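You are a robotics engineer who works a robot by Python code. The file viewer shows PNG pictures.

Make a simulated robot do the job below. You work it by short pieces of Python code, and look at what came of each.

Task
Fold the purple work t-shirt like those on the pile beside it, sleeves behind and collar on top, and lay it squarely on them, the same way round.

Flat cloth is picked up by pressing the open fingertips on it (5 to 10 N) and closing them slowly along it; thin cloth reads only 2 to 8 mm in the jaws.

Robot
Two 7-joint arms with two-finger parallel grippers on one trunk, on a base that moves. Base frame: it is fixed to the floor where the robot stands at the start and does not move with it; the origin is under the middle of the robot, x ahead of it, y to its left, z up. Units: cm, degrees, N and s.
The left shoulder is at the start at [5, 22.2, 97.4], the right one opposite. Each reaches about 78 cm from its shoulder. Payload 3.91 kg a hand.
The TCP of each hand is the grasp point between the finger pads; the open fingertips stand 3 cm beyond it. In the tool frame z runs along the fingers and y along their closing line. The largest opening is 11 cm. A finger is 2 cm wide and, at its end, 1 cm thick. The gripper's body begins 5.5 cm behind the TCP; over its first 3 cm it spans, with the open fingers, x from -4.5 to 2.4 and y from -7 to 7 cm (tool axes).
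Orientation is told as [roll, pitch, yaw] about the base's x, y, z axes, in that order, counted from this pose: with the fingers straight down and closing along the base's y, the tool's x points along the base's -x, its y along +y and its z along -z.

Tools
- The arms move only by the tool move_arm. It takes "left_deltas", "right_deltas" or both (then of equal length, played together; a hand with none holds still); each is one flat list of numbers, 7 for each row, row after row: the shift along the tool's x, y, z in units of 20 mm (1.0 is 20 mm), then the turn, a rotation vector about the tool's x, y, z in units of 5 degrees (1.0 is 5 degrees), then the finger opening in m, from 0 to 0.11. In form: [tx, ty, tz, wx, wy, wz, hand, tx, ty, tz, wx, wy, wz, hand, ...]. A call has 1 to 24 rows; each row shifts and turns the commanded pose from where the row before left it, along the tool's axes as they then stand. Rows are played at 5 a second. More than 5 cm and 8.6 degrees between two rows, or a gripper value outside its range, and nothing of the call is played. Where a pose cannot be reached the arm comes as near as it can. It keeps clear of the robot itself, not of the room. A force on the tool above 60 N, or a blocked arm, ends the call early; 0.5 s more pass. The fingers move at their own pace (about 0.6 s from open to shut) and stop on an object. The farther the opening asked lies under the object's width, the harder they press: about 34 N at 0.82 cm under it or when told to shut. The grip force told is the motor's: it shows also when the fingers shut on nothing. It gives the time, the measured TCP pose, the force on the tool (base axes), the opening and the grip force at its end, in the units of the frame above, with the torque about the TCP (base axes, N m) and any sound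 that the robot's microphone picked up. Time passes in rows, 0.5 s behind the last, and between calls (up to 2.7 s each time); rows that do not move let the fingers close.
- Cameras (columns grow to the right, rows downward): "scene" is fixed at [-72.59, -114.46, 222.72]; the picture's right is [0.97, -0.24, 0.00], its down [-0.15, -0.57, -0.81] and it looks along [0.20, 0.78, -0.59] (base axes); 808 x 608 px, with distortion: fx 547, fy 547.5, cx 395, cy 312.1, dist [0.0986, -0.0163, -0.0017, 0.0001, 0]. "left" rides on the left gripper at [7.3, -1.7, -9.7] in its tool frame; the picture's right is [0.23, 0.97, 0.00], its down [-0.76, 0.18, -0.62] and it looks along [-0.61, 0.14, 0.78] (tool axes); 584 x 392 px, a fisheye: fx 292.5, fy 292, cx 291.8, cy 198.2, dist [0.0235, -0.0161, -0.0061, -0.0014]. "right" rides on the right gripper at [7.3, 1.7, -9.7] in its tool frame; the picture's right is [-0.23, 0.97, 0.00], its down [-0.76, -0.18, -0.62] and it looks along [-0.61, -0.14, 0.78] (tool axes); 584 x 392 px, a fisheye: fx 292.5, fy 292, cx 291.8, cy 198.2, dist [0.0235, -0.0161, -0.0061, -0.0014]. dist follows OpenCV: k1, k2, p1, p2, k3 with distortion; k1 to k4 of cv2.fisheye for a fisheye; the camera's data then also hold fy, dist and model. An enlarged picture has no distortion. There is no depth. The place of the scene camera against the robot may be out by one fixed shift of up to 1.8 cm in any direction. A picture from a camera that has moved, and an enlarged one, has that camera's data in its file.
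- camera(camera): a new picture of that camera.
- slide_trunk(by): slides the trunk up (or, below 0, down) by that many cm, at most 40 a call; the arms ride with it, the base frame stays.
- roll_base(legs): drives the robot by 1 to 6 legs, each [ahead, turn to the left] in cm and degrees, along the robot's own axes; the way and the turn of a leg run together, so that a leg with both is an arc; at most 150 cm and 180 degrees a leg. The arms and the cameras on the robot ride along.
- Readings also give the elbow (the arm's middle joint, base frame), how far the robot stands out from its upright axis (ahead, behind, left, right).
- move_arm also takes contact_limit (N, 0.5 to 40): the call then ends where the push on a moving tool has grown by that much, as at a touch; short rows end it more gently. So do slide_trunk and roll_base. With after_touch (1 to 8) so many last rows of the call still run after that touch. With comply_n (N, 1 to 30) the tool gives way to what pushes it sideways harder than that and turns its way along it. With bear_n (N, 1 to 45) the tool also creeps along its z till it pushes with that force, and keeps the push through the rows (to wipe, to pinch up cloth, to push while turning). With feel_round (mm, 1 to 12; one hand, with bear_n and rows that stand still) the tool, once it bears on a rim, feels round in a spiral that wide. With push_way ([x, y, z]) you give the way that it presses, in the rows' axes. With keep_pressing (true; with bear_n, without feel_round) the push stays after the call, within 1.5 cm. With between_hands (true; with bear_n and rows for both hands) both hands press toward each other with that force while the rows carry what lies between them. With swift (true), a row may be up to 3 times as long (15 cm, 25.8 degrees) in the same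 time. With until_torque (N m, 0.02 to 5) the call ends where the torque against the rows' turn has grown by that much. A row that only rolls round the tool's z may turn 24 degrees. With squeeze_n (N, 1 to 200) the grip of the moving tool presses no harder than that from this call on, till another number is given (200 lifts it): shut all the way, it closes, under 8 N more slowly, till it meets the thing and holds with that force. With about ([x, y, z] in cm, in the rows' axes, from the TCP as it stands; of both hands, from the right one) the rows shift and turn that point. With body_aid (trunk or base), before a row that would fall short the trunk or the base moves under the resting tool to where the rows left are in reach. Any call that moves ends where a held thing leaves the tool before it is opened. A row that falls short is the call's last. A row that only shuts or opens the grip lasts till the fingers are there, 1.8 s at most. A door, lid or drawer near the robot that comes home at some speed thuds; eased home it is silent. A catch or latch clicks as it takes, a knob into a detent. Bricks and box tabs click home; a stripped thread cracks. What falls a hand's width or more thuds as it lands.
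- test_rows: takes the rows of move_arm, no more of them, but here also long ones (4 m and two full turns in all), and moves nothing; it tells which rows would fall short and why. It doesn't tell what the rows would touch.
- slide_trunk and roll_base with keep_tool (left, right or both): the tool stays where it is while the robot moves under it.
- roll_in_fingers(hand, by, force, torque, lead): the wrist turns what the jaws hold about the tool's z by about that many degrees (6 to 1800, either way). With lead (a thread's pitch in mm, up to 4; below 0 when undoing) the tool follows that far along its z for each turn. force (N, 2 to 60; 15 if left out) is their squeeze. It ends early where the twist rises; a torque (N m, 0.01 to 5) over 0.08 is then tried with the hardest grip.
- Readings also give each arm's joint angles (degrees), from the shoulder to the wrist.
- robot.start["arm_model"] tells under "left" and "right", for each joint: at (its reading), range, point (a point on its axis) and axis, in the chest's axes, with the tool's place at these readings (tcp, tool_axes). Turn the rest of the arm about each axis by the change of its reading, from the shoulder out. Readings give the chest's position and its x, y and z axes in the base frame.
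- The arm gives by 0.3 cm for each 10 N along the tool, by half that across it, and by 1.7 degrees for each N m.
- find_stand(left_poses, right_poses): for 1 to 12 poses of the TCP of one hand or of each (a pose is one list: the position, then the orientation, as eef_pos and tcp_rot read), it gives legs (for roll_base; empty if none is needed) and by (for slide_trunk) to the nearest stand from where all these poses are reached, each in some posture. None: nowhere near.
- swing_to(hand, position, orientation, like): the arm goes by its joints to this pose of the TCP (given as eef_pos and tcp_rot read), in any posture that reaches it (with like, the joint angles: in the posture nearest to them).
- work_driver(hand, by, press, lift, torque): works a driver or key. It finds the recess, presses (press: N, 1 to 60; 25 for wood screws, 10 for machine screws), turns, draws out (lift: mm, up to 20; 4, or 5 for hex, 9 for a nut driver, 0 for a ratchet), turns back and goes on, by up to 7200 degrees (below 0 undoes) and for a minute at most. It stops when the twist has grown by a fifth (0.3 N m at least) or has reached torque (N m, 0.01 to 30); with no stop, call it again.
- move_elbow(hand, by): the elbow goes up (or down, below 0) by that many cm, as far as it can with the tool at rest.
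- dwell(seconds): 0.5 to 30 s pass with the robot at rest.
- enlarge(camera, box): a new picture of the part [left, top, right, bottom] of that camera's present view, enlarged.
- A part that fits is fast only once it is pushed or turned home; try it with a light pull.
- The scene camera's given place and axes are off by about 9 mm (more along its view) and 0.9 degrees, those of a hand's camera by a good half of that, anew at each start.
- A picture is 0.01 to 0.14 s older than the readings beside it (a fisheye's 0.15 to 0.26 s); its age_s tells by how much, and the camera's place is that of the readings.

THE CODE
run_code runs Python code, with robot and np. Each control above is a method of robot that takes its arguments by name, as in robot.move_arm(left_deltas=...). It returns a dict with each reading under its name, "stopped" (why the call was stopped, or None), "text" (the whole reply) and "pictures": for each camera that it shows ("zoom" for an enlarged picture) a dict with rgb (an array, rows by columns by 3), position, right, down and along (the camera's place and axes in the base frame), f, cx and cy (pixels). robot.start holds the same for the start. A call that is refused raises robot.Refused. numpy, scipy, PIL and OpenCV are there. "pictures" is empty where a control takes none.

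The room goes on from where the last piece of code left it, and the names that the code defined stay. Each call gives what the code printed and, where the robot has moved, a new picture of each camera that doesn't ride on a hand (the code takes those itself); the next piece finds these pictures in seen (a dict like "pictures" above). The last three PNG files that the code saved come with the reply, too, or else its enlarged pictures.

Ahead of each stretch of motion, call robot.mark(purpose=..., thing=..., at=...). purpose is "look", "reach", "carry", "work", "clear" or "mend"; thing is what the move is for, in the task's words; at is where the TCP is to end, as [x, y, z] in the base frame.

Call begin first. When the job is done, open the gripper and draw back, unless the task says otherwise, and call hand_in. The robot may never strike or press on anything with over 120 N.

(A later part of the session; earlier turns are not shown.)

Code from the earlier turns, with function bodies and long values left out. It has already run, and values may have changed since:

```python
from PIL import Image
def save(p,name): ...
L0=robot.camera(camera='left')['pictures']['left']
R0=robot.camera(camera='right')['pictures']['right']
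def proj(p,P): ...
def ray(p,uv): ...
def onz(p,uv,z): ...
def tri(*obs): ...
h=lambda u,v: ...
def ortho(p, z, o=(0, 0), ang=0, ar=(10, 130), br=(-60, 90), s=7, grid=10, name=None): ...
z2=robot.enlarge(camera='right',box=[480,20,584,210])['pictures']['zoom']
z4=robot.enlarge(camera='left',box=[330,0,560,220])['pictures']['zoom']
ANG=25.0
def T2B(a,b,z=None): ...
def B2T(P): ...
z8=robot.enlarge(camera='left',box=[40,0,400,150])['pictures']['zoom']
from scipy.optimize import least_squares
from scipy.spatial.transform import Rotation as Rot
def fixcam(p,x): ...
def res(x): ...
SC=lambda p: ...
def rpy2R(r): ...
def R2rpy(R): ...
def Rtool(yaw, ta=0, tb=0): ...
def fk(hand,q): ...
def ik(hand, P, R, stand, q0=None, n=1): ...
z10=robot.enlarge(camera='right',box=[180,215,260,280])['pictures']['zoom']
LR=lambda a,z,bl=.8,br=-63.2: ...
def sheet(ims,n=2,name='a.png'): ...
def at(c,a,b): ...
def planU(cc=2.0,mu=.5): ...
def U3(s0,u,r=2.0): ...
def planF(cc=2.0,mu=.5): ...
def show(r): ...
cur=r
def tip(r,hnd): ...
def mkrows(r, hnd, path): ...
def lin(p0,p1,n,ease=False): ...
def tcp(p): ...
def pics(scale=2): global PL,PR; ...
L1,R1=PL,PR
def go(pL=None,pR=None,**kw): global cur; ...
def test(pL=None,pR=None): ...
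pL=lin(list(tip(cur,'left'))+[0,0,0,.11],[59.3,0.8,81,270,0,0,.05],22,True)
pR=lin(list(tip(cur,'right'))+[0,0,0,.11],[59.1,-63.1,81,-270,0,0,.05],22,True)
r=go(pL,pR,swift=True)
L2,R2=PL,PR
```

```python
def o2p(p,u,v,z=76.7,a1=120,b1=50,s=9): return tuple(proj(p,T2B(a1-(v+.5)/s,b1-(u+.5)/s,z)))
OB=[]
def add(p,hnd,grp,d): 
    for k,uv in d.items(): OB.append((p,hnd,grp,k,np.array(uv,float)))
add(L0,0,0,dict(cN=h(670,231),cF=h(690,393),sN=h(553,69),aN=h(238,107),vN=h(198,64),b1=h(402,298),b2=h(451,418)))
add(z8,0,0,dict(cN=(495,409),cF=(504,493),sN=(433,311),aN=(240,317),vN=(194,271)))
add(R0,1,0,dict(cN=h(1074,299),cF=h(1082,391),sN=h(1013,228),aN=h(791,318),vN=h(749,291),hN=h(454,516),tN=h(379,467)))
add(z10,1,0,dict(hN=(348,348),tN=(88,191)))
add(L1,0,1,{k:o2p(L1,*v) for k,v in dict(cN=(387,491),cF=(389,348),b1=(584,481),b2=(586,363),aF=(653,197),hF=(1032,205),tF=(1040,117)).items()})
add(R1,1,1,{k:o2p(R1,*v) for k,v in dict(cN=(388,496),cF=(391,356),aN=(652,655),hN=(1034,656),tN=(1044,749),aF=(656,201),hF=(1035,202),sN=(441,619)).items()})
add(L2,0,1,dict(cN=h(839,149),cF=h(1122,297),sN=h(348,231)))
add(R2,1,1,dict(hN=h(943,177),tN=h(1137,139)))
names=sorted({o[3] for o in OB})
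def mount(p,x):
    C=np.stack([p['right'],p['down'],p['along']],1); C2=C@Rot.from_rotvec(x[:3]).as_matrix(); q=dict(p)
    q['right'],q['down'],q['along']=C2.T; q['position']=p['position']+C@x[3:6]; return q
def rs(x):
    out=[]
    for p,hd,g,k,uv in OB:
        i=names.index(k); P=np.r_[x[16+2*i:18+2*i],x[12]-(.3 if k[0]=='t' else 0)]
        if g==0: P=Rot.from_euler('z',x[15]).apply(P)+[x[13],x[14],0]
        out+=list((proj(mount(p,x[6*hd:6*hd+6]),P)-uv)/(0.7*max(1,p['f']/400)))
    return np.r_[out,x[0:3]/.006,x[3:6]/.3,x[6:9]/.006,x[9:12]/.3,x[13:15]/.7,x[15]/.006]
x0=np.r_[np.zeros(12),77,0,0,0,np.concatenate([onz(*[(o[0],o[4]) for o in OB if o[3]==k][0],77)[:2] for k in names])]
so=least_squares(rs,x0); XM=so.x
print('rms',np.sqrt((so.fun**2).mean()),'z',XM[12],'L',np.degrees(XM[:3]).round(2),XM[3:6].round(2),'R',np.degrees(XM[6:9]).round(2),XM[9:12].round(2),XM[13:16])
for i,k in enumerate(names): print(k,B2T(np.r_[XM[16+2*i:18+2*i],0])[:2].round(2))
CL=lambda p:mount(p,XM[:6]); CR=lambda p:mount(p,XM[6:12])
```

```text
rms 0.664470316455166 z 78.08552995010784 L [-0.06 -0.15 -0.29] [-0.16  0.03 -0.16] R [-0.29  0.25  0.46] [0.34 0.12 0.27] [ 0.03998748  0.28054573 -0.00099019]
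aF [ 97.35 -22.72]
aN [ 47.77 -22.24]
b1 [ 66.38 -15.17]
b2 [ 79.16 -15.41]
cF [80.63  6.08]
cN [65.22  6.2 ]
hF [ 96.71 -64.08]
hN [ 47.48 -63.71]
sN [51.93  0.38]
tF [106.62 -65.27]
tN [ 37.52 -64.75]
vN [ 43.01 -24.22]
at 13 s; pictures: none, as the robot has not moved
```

```python
gL=[59.4,0.4,78.9,270,0,0,.05]; gR=[58.7,-62.1,78.9,-270,0,0,.05]
pL=lin(list(tip(cur,'left'))+[270,0,0,.05],gL,2)+[gL]*6
pR=lin(list(tip(cur,'right'))+[-270,0,0,.05],gR,2)+[gR]*6
robot.mark(purpose='reach',thing='purple work t-shirt',at=tcp([59.4,0.4,78,270,0,0]))
r=go(pL,pR,bear_n=7); print(r['text'][:300]); pics()
```

```text
stopped: None t 15.3
left tip T [59.44  0.35 78.22] rpy [0.1, 0.0, -65.1] F [-1.4  2.2  6.9] open 5.0 grip 0.1 q [105.5, 59.6, -124.1, 102.7, -86.6, 68.2, 130.1] elbow [ 38.  16. 111.]
right tip T [ 58.72 -62.08  78.26] rpy [-0.1, -0.3, 115.0] F [ 0.4 -1.   8.7] open 5.0 grip 0.0 q [104.1, 61.0, -121.9, 104.2, -87.8, 69.2, 130.7] elbow [ 37. -78. 110.]
base T [ 16.7 -30.9] -0.4 chest [ 16.3 -30.9 107.4] out [48.0, 29.0, 54.0, 54.0]
t: 15.3
left_eef_pos: [53.72, 25.44, 81.22]
left_tcp_rot: [0.1, 0.0, -65.1]
left_ft_force: [-2.2, 1.4, 6.9]
left_mean force: [-0.95, 0.1, 2.75]
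left_moment: [-0.1, -0.15, -0.11]
left_opening: 5.0
left_grip_force: 0.1
left_joint angles: [105.5, 59.6, -124.1, 102.7, -86.6, 68.2, 130.1]
left_elbow: [27
at 15 s; pictures: scene, l.png, r.png
```

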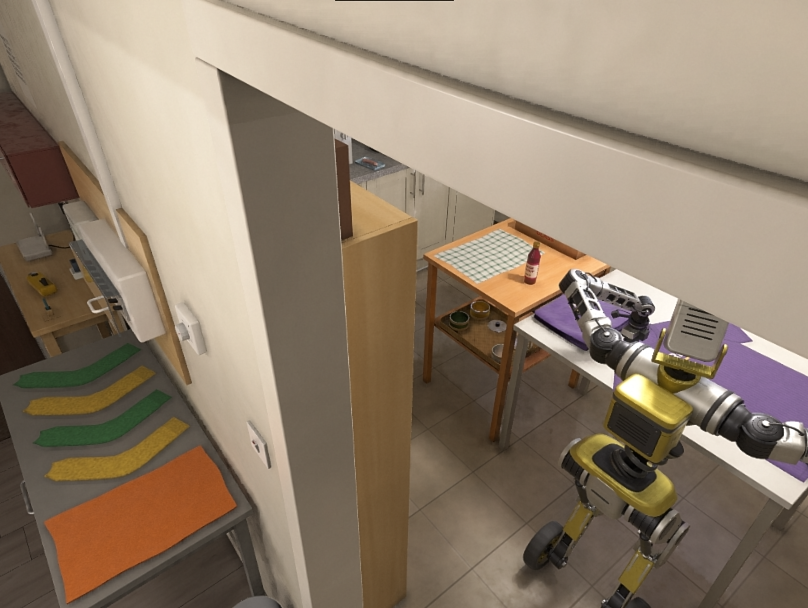

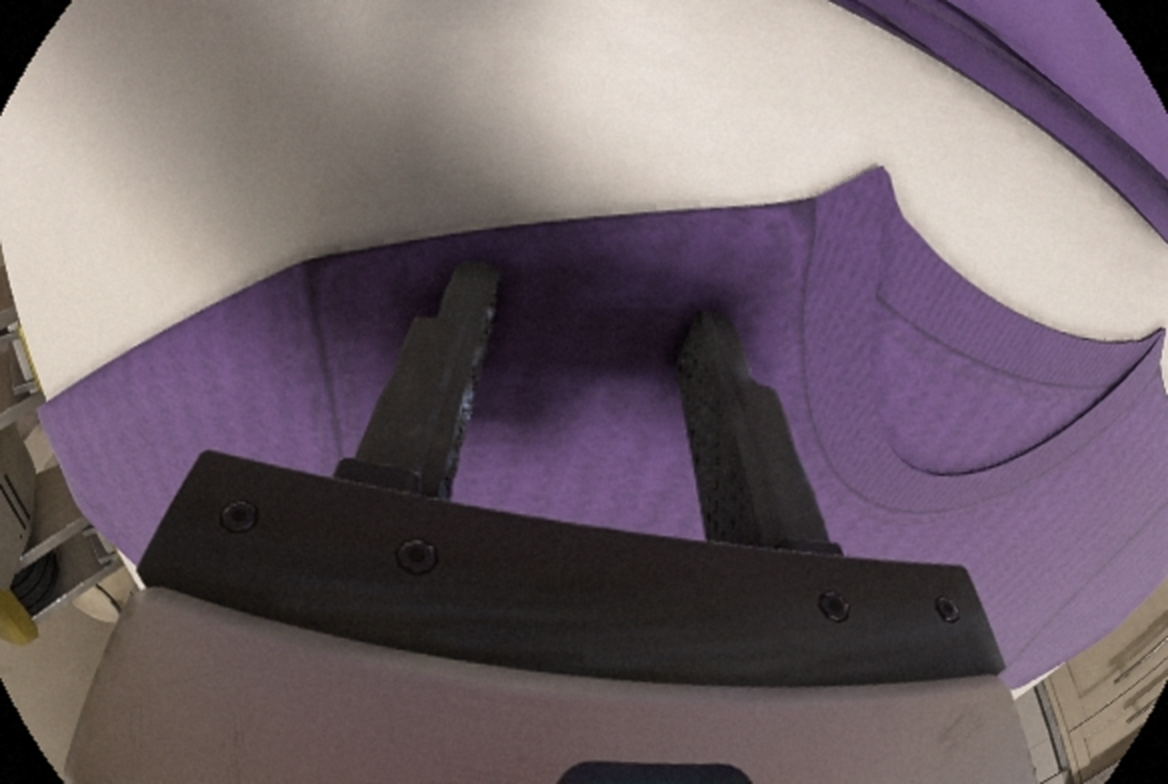

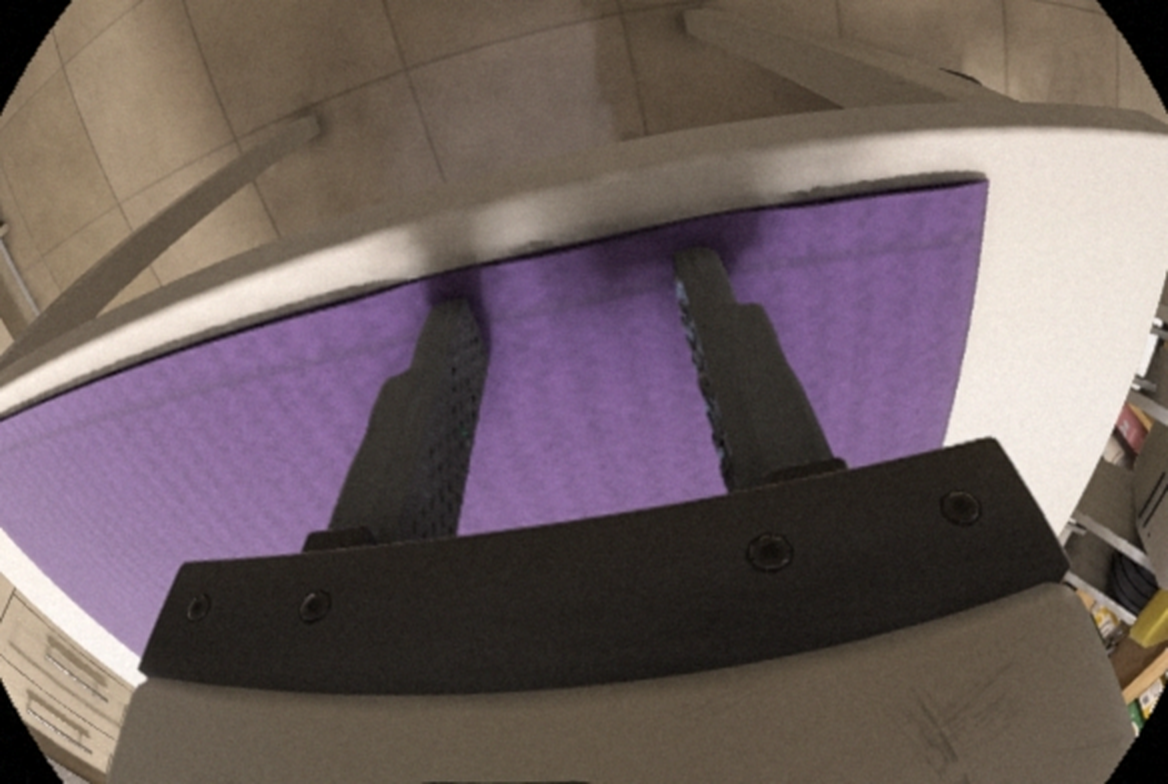

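```python
def closerows(w,step=.005):
    ops=list(np.arange(w-step,.0125,-step))+[.007,0,0]
    return [float(v) for o in ops for v in (0,0,0,0,0,0,o)]
robot.mark(purpose='reach',thing='purple work t-shirt',at=list(cur['left_eef_pos']))
cr=closerows(.05)
cur=robot.move_arm(left_deltas=cr,right_deltas=cr,bear_n=7); show(cur); pics()
```

```text
stopped: None t 22.6
left tip T [59.44  0.29 78.23] rpy [0.6, -0.1, -65.2] F [ 0.2 -0.2  6.5] open 0.6 grip 4.0 q [105.5, 60.0, -123.9, 103.2, -87.2, 67.9, 130.5] elbow [ 38.  16. 111.]
right tip T [ 58.76 -62.03  78.27] rpy [-0.2, -0.2, 115.2] F [-0.8 -0.1  7.6] open 0.4 grip 33.9 q [103.9, 60.9, -121.7, 104.3, -88.0, 69.3, 130.8] elbow [ 37. -78. 110.]
base T [ 16.7 -30.9] -0.4 chest [ 16.4 -30.9 107.4] out [48.0, 29.0, 54.0, 54.0]
at 23 s; pictures: scene, l.png, r.png
```

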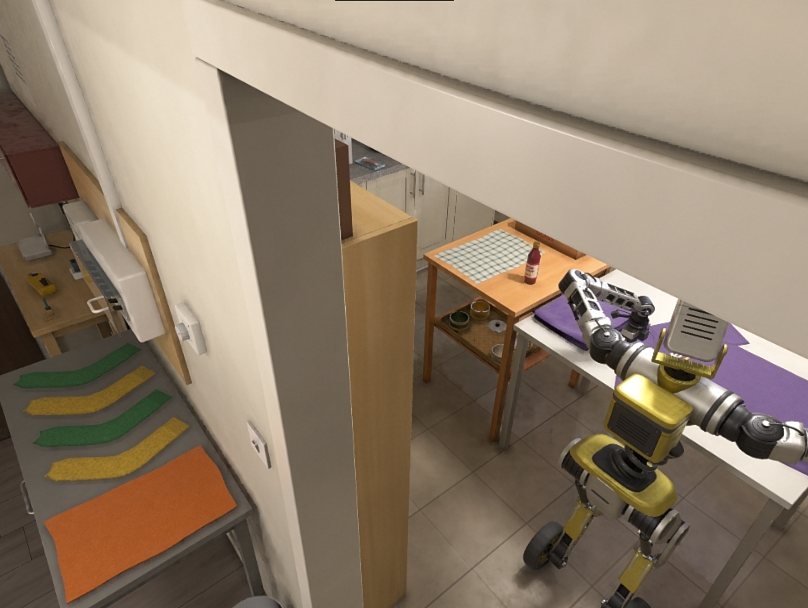

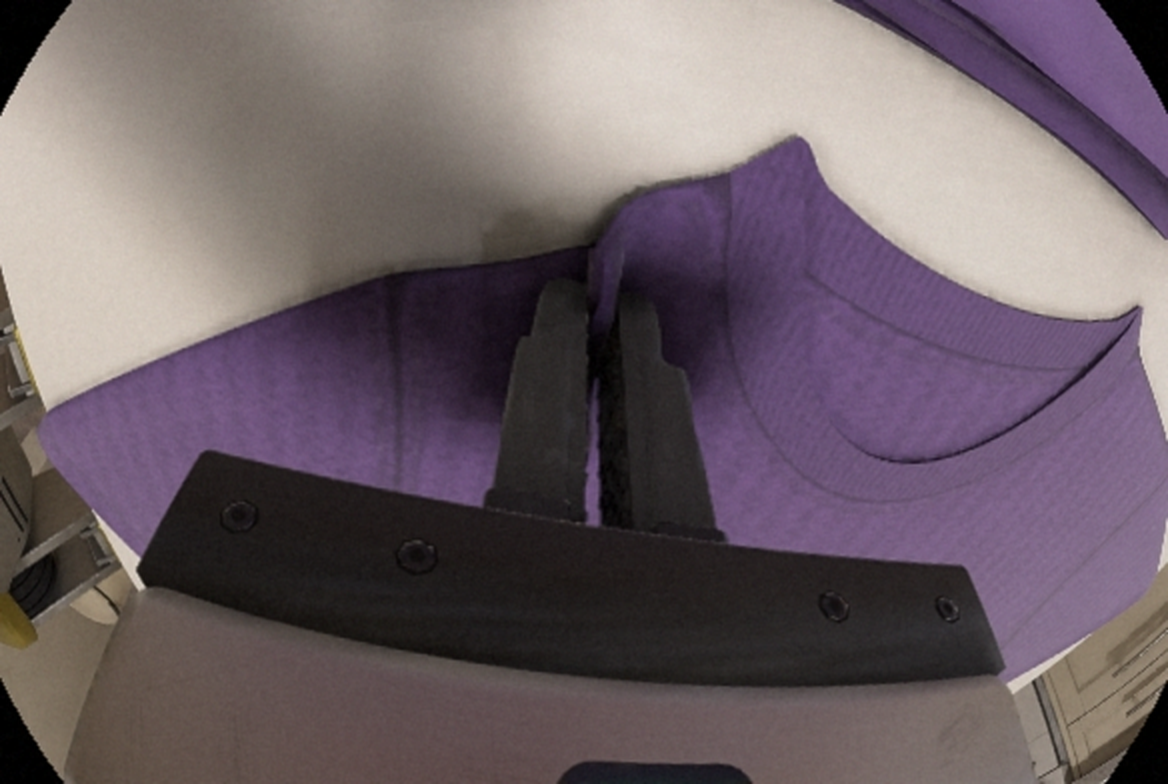

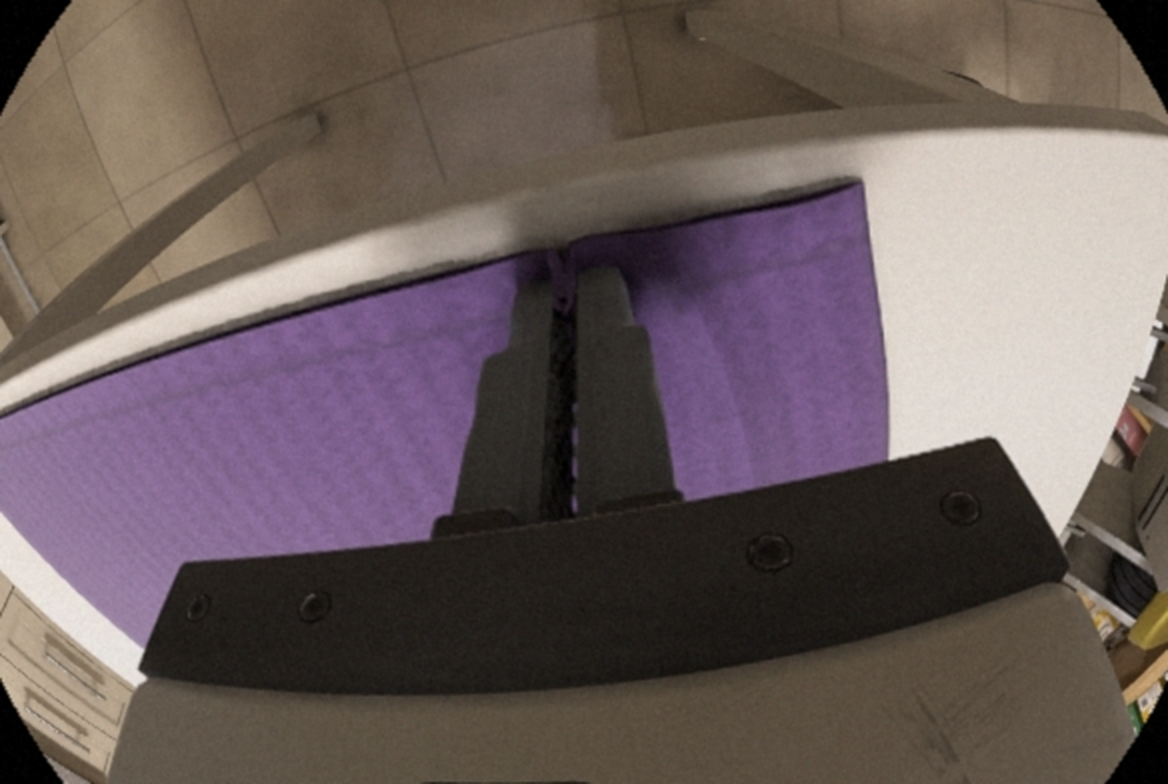

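```python
r=robot.enlarge(camera='left',box=[260,85,350,185]); save(r['pictures']['zoom'],'a.png')
r=robot.enlarge(camera='right',box=[240,95,330,185]); save(r['pictures']['zoom'],'b.png'); print(r['text'][:900]); print(r.keys())
```

```text
6.11 times; it has an f, cx and cy of its own
dict_keys(['stopped', 'text', '6.11 times; it has an f, cx and cy of its own', 'pictures'])
at 23 s; pictures: a.png, b.png
```

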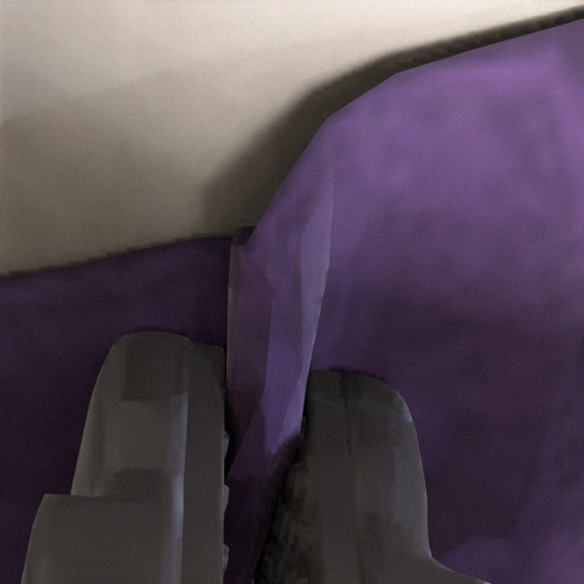

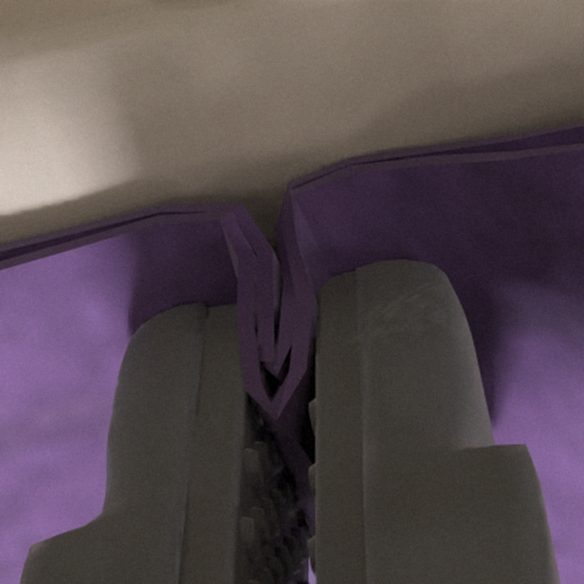

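```python
from scipy.interpolate import PchipInterpolator
def curve(ws,n,ease=True):
    ws=np.array(ws,float); d=np.r_[0,np.cumsum(np.linalg.norm(np.diff(ws[:,:3],axis=0),axis=1)+0.2*np.linalg.norm(np.diff(ws[:,3:6],axis=0),axis=1)+1e-3)]
    f=np.arange(1,n+1)/n
    if ease: f=.5*f+.5*(1-np.cos(np.pi*f))/2
    return list(PchipInterpolator(d/d[-1],ws)(f))
tl,tr=tip(cur,'left'),tip(cur,'right')
pL=curve([list(tl)+[270,0,0,0],[60.5,0.6,84,270,0,0,0],[71,0.8,104,270,15,0,0]],14)
pR=curve([list(tr)+[-270,0,0,0],[60,-62.3,84,-270,0,0,0],[71,-62.5,104,-270,15,0,0]],14)
if test(pL,pR):
    robot.mark(purpose='work',thing='purple work t-shirt',at=tcp(pL[-1]))
    go(pL,pR); pics()
    save(robot.enlarge(camera='scene',box=[580,250,808,500])['pictures']['zoom'],'a.png')
```

```text
every row is in reach
stopped: None t 25.8
left tip T [ 71.19   0.89 103.65] rpy [14.5, 0.1, -64.7] F [-0.5 -3.  -0.3] open 0.38 grip 33.9 q [124.6, 47.3, -111.1, 76.4, -75.7, 87.5, 116.7] elbow [ 40.  12. 119.]
right tip T [ 71.08 -62.58 103.67] rpy [-14.7, -0.3, 115.0] F [1.9 2.  1.2] open 0.4 grip 34.0 q [122.3, 47.8, -107.2, 76.6, -77.5, 88.8, 116.9] elbow [ 40. -74. 118.]
base T [ 16.7 -30.9] -0.4 chest [ 16.4 -30.9 107.4] out [58.0, 29.0, 50.0, 50.0]
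at 27 s; pictures: scene, l.png, r.png, a.png
```

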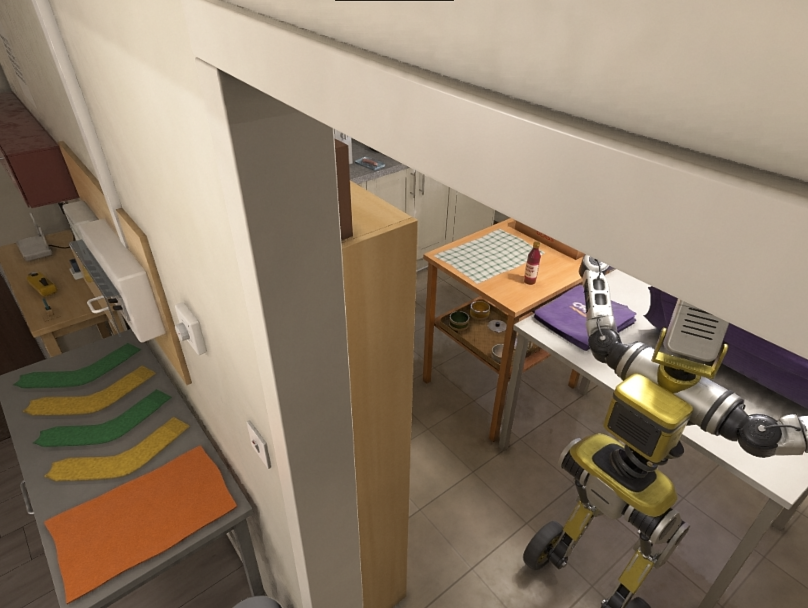

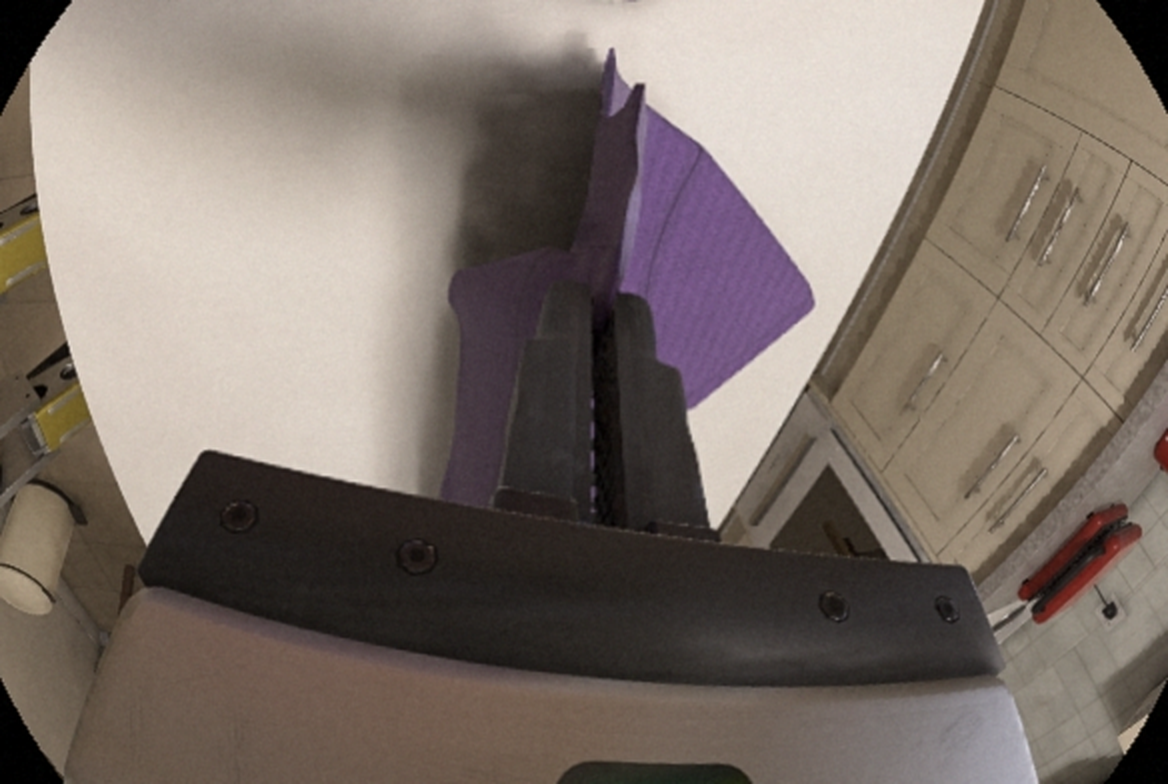

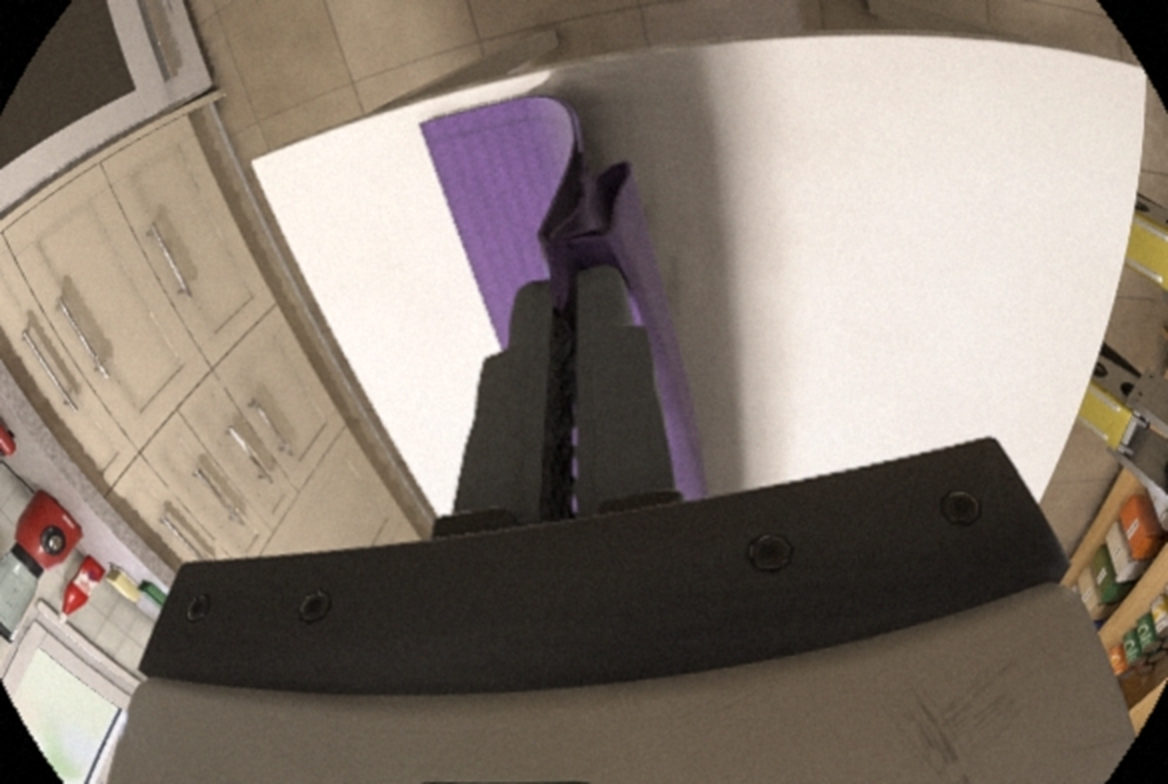

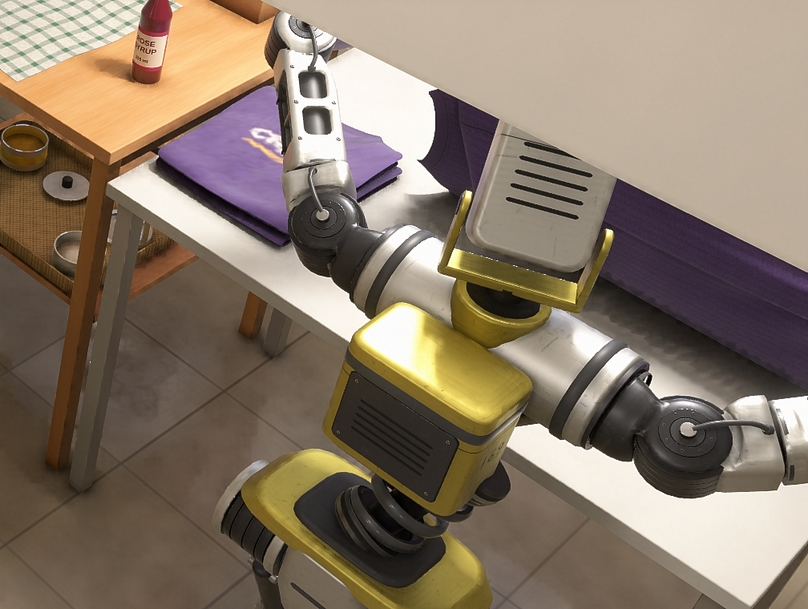

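```python
za=robot.enlarge(camera='left',box=[180,60,380,260])['pictures']['zoom']; save(za,'a.png')
zb=robot.enlarge(camera='right',box=[200,30,400,260])['pictures']['zoom']; save(zb,'b.png')
for nm,p,uv in [('far sleeve tip',CL(PL),h(815,300)),('far shoulder',CL(PL),h(700,147)),('far hem',CR(PR),h(421,124))]: print(nm,B2T(onz(p,uv,78.1)).round(1))
for z in (78,85,92,97): print(z,B2T(onz(CL(PL),h(452,280),z)).round(1),B2T(onz(CR(PR),h(627,163),z)).round(1))
print(B2T(PL['position']))
```

```text
far sleeve tip [103.1 -10.9  78.1]
far shoulder [86.5  0.2 78.1]
far hem [ 89.2 -63.8  78.1]
78 [ 70.8 -12.6  78. ] [ 75.3 -58.1  78. ]
85 [69.9 -8.7 85. ] [ 73.5 -60.3  85. ]
92 [69.1 -4.9 92. ] [ 71.8 -62.4  92. ]
97 [68.5 -2.1 97. ] [ 70.5 -64.   97. ]
[ 66.43474259   8.06951532 115.49      ]
at 27 s; pictures: a.png, b.png
```

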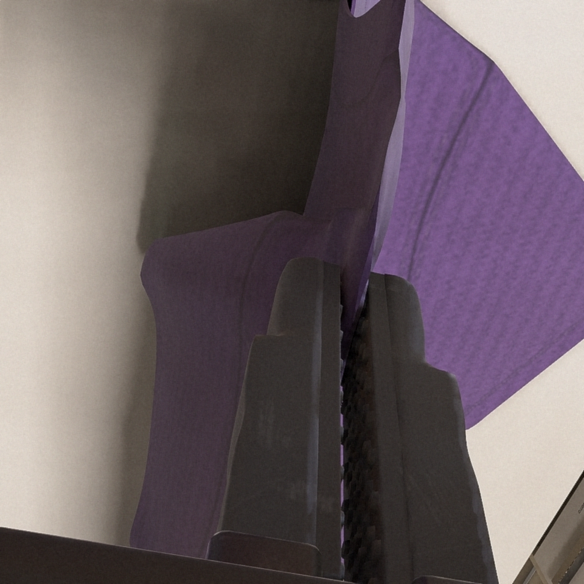

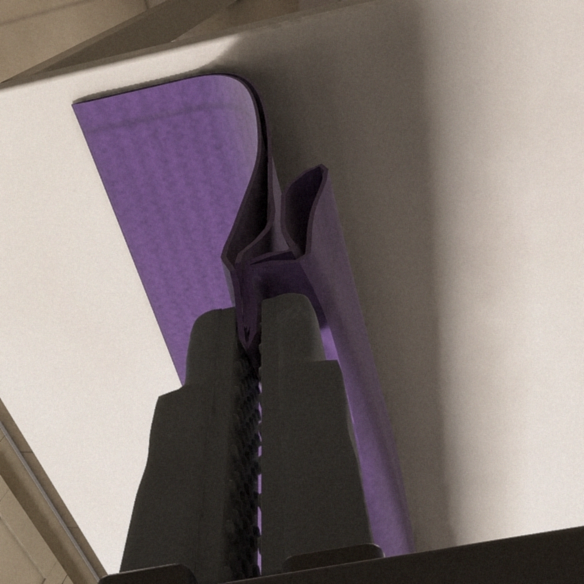

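```python
tl,tr=tip(cur,'left'),tip(cur,'right')
pL=curve([list(tl)+[270,15,0,0],[60.5,0.9,89.5,270,22,0,0],[52,0.9,82,270,28,0,0],[47.8,0.9,79.7,270,30,0,0]],18)
pR=curve([list(tr)+[-270,15,0,0],[60.5,-62.6,89.5,-270,22,0,0],[52,-62.6,82,-270,28,0,0],[47.8,-62.6,79.7,-270,30,0,0]],18)
if test(pL,pR):
    robot.mark(purpose='work',thing='purple work t-shirt',at=tcp(pL[-1]))
    go(pL,pR); pics()
    save(robot.enlarge(camera='scene',box=[580,250,808,500])['pictures']['zoom'],'a.png')
```

```text
left hand would fall short: row 16, 17, 18 (row 16: joint 4 at its end (1 is at the shoulder); short by 0.6 cm and 0.0 degrees; the last pose is in reach with the trunk moved by 5.0 cm; with body_aid the robot looks for a place from which the rows are in reach)
right hand would fall short: row 16, 17, 18 (row 16: joint 4 at its end (1 is at the shoulder); short by 0.6 cm and 0.0 degrees; the last pose is in reach with the trunk moved by 5.0 cm; with body_aid the robot looks for a place from which the rows are in reach)
at 27 s; pictures: scene
```

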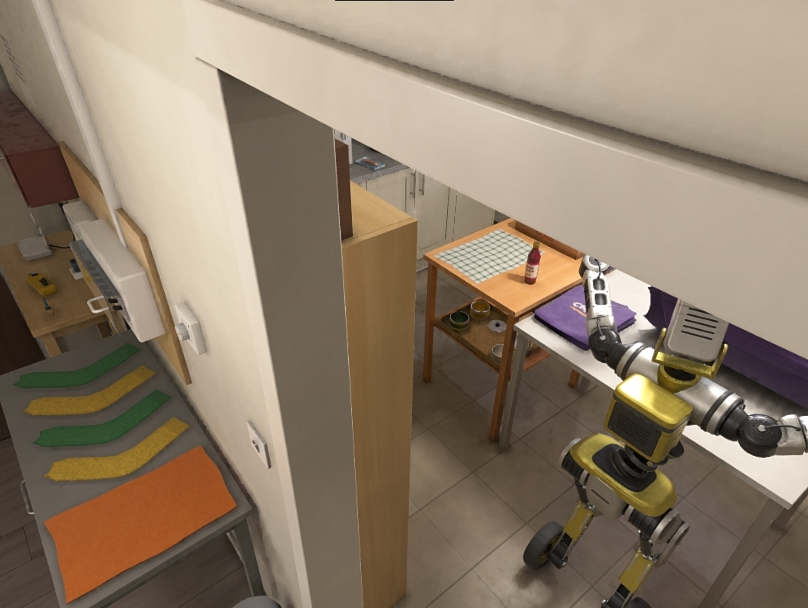

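```python
pL=curve([list(tl)+[270,15,0,0],[60.5,0.9,89.5,270,20,0,0],[52,0.9,82,270,18,0,0],[48,0.9,79.4,270,15,0,0]],18)
pR=curve([list(tr)+[-270,15,0,0],[60.5,-62.6,89.5,-270,20,0,0],[52,-62.6,82,-270,18,0,0],[48,-62.6,79.4,-270,15,0,0]],18)
if test(pL,pR):
    robot.mark(purpose='work',thing='purple work t-shirt',at=tcp(pL[-1]))
    go(pL,pR); pics()
    save(robot.enlarge(camera='scene',box=[580,250,808,500])['pictures']['zoom'],'a.png')
```

```text
every row is in reach
stopped: None t 31.4
left tip T [48.04  0.89 79.35] rpy [15.3, 0.0, -65.3] F [-0.5 -1.1  0. ] open 0.36 grip 34.2 q [109.7, 92.1, -127.1, 139.9, -116.3, 69.7, 142.5] elbow [ 22.  21. 106.]
right tip T [ 48.03 -62.55  79.35] rpy [-15.0, 0.1, 115.0] F [ 0.7 -1.6  1.9] open 0.4 grip 33.8 q [104.4, 90.8, -121.9, 139.7, -116.0, 69.7, 143.5] elbow [ 23. -83. 107.]
base T [ 16.7 -30.9] -0.4 chest [ 16.4 -30.9 107.3] out [35.0, 29.0, 58.0, 58.0]
at 33 s; pictures: scene, l.png, r.png, a.png
```

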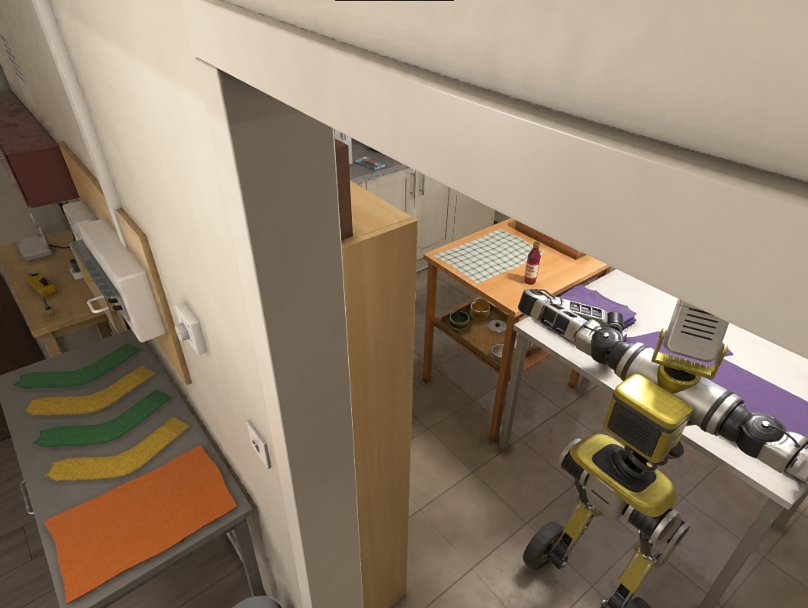

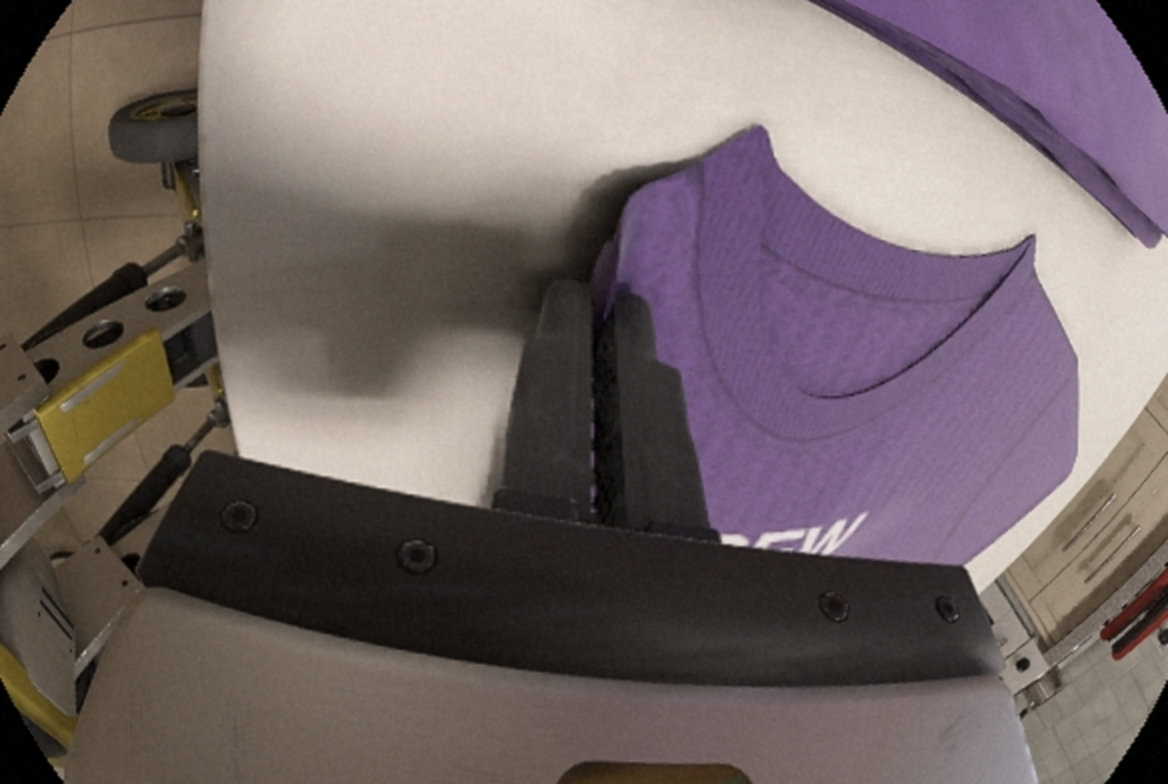

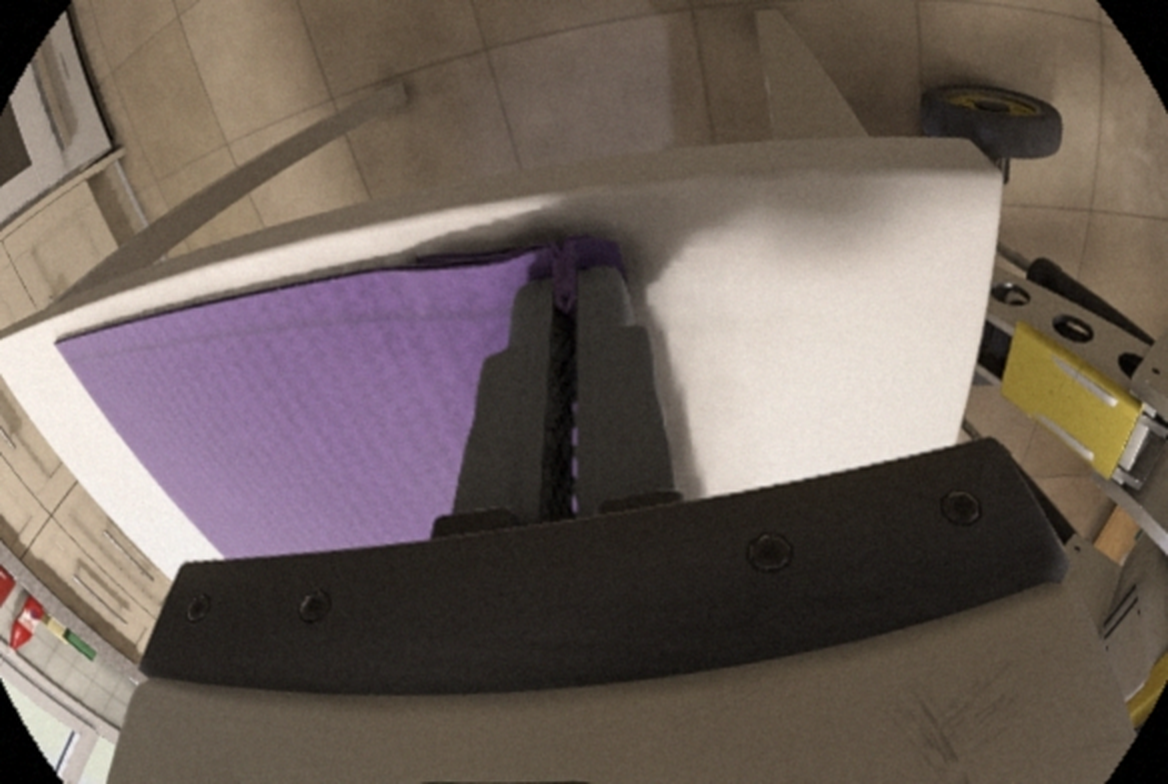

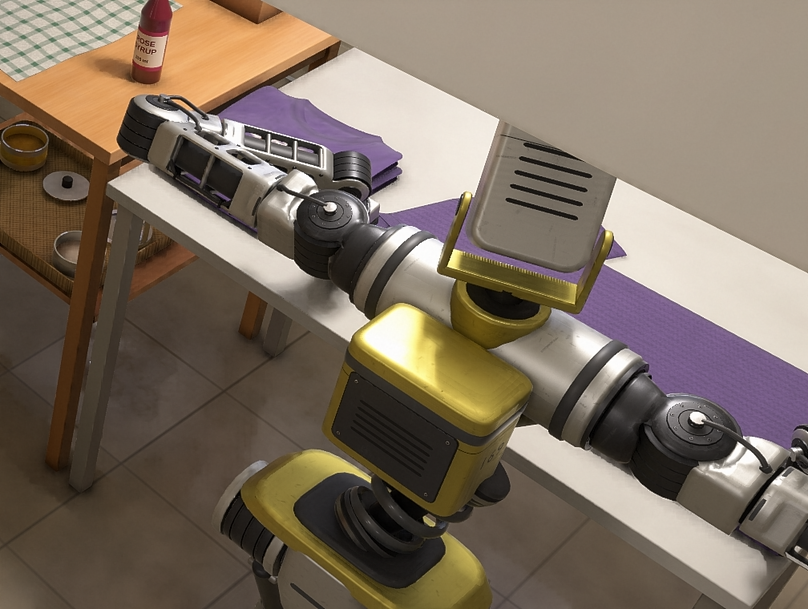

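```python
def rel(b,yw):
    return [[47.2,b,79.4,yw,11,0,0],[46.3,b,79.4,yw,7,0,0],[46.0,b,79.5,yw,6,0,.015],[45.6,b,79.8,yw,5,0,.028],[45.4,b,80.6,yw,4,0,.035],[45.4,b,82.2,yw,2,0,.04]]+curve([[45.4,b,82.2,yw,2,0,.04],[47.5,b,88,yw,0,0,.05],[60,b,96,yw,0,0,.05]],9)
pL=rel(.9,270); pR=rel(-62.6,-270)
if test(pL,pR):
    robot.mark(purpose='clear',thing='purple work t-shirt',at=tcp(pL[-1]))
    go(pL,pR); pics()
    L3,R3=CL(PL),CR(PR)
    a=ortho(L3,78.3,ang=ANG,ar=(35,105),br=(-70,15),s=12,grid=5,name='l.png'); b=ortho(R3,78.3,ang=ANG,ar=(35,105),br=(-70,15),s=12,grid=5,name='r.png')
    save(robot.enlarge(camera='scene',box=[580,250,808,500])['pictures']['zoom'],'a.png')
```

```text
every row is in reach
stopped: None t 36.3
left tip T [60.09  0.94 95.94] rpy [-0.5, 0.1, -64.9] F [-1.1 -1.  -0.3] open 5.04 grip 0.0 q [117.4, 60.8, -106.1, 98.3, -75.6, 96.5, 126.6] elbow [ 36.  16. 114.]
right tip T [ 59.98 -62.65  96.02] rpy [0.0, 0.2, 115.0] F [ 0.6 -2.2 -0.5] open 5.02 grip 0.1 q [118.7, 60.6, -107.6, 98.8, -75.4, 95.6, 126.7] elbow [ 36. -78. 115.]
base T [ 16.7 -30.9] -0.4 chest [ 16.4 -30.9 107.4] out [49.0, 29.0, 54.0, 54.0]
at 36 s; pictures: scene, l.png, r.png, a.png
```

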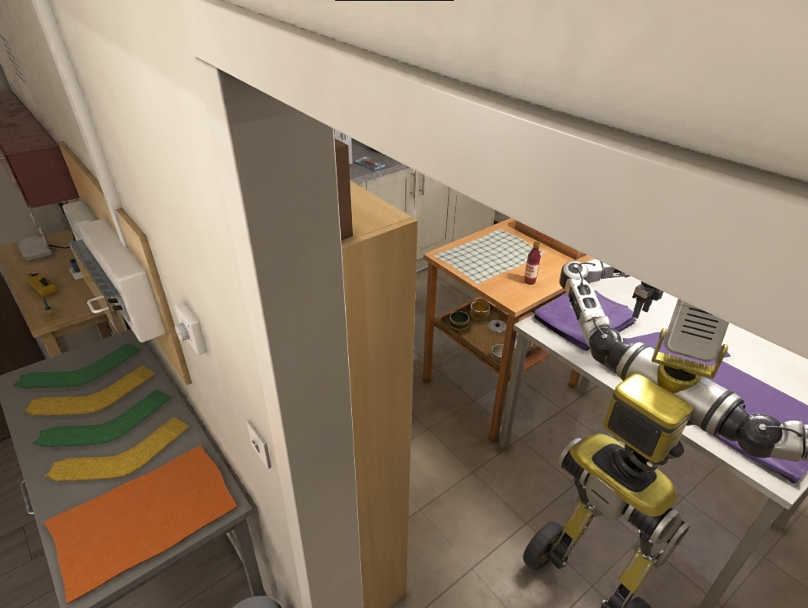

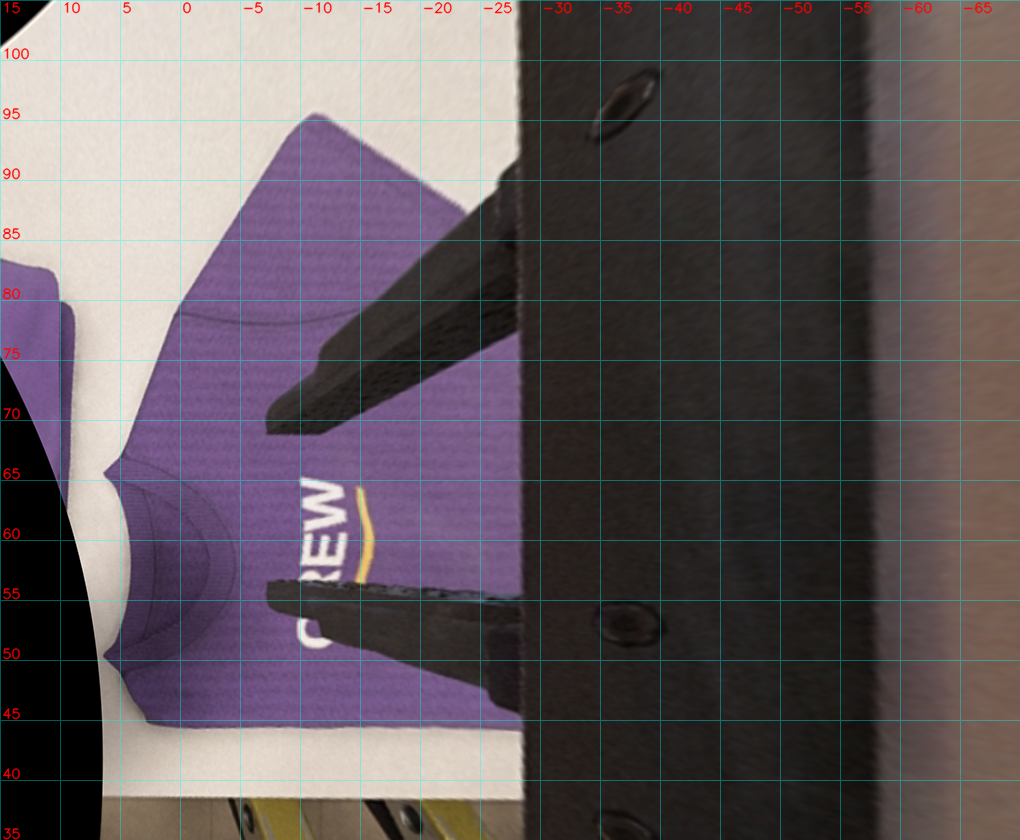

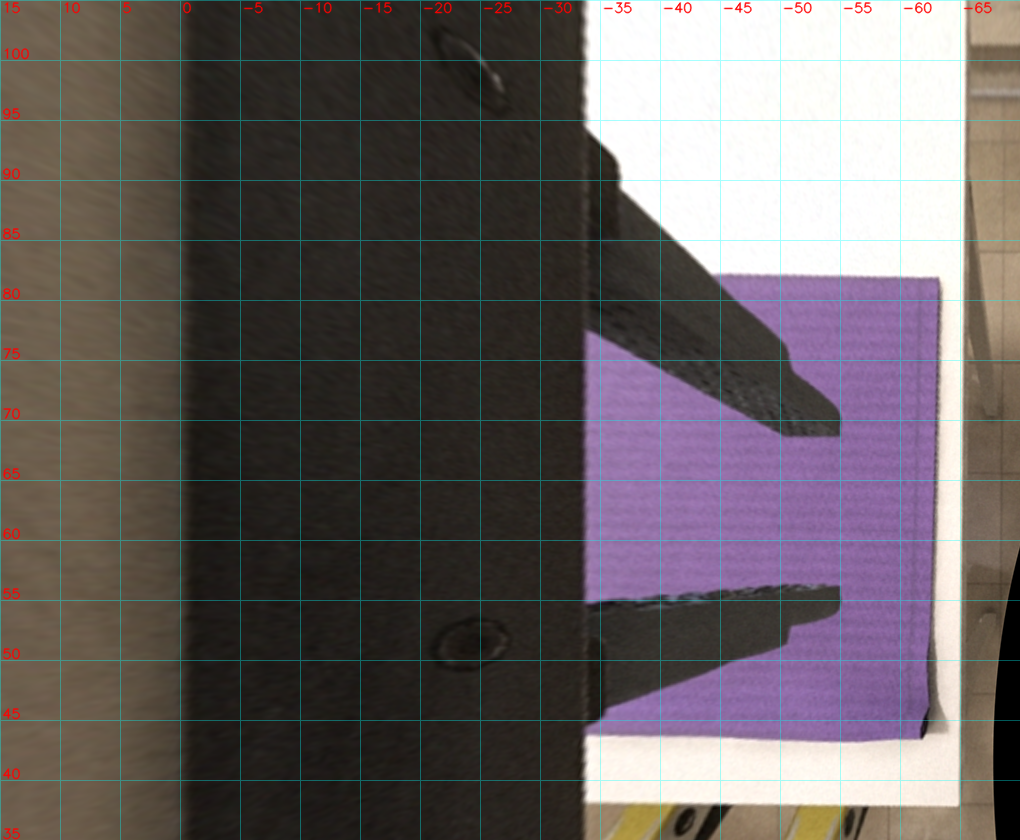

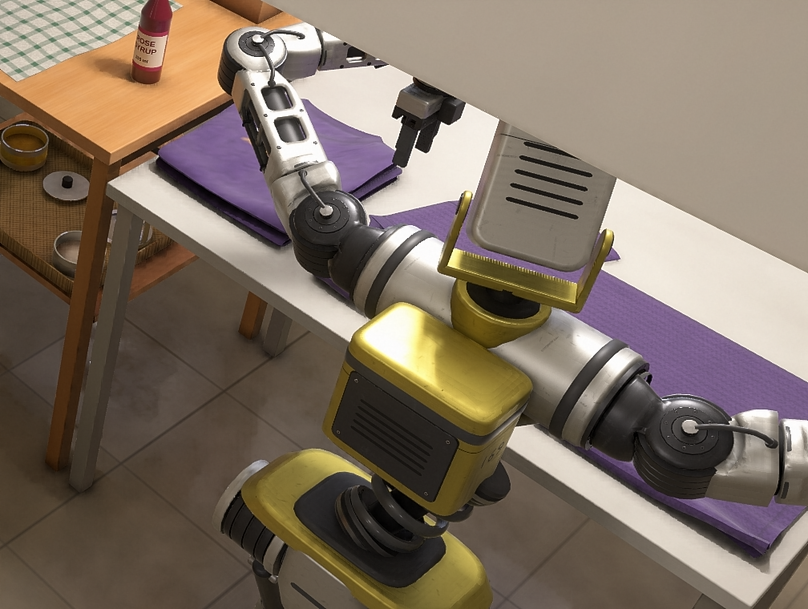

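```python
sh=np.array([-XM[13],-XM[14],0])
def shifted(p): q=dict(p); q['position']=p['position']+sh; return q
Z4,Z2=shifted(CL(z4)),shifted(CR(z2))
for n,o in dict(far_r=((Z4,(103,557)),(Z2,(361,559))),near_r=((Z4,(87,330)),(Z2,(358,408))),collarL=((Z4,(218,549)),(Z2,(517,504)),(CL(L1),o2p(L1,143,320)),(CR(R1),o2p(R1,134,324))),collarR=((Z2,(396,549)),(CL(L1),o2p(L1,284,317)),(CR(R1),o2p(R1,276,321))),bar=((Z4,(253,434)),(Z2,(569,394)),(CL(L1),o2p(L1,145,513))),bar2=((Z4,(148,459)),(Z2,(423,462)),(CL(L1),o2p(L1,268,511)),(CR(R1),o2p(R1,252,505)))).items():
    X,e=tri(*o); print(n,B2T(X).round(1),np.round(e,2))
ortho(Z4,81.2,ang=ANG,ar=(40,90),br=(5,45),s=14,grid=5,name='a.png')
ortho(CL(L1),81.2,ang=ANG,ar=(40,90),br=(5,45),s=14,grid=5,name='b.png')
save(robot.enlarge(camera='left',box=[200,100,440,270])['pictures']['zoom'],'c.png')
```

```text
far_r [79.5 10.6 81.3] [0.1 0.1]
near_r [47.9  9.6 81.5] [0.14 0.14]
collarL [82.3 30.8 80.5] [0.1  0.07 0.2  0.07]
collarR [83.  16.6 79.9] [0.14 0.18 0.05]
bar [62.5 29.9 81.4] [0.14 0.13 0.27]
bar2 [62.8 17.2 81.3] [0.22 0.15 0.11 0.07]
at 36 s; pictures: a.png, b.png, c.png
```

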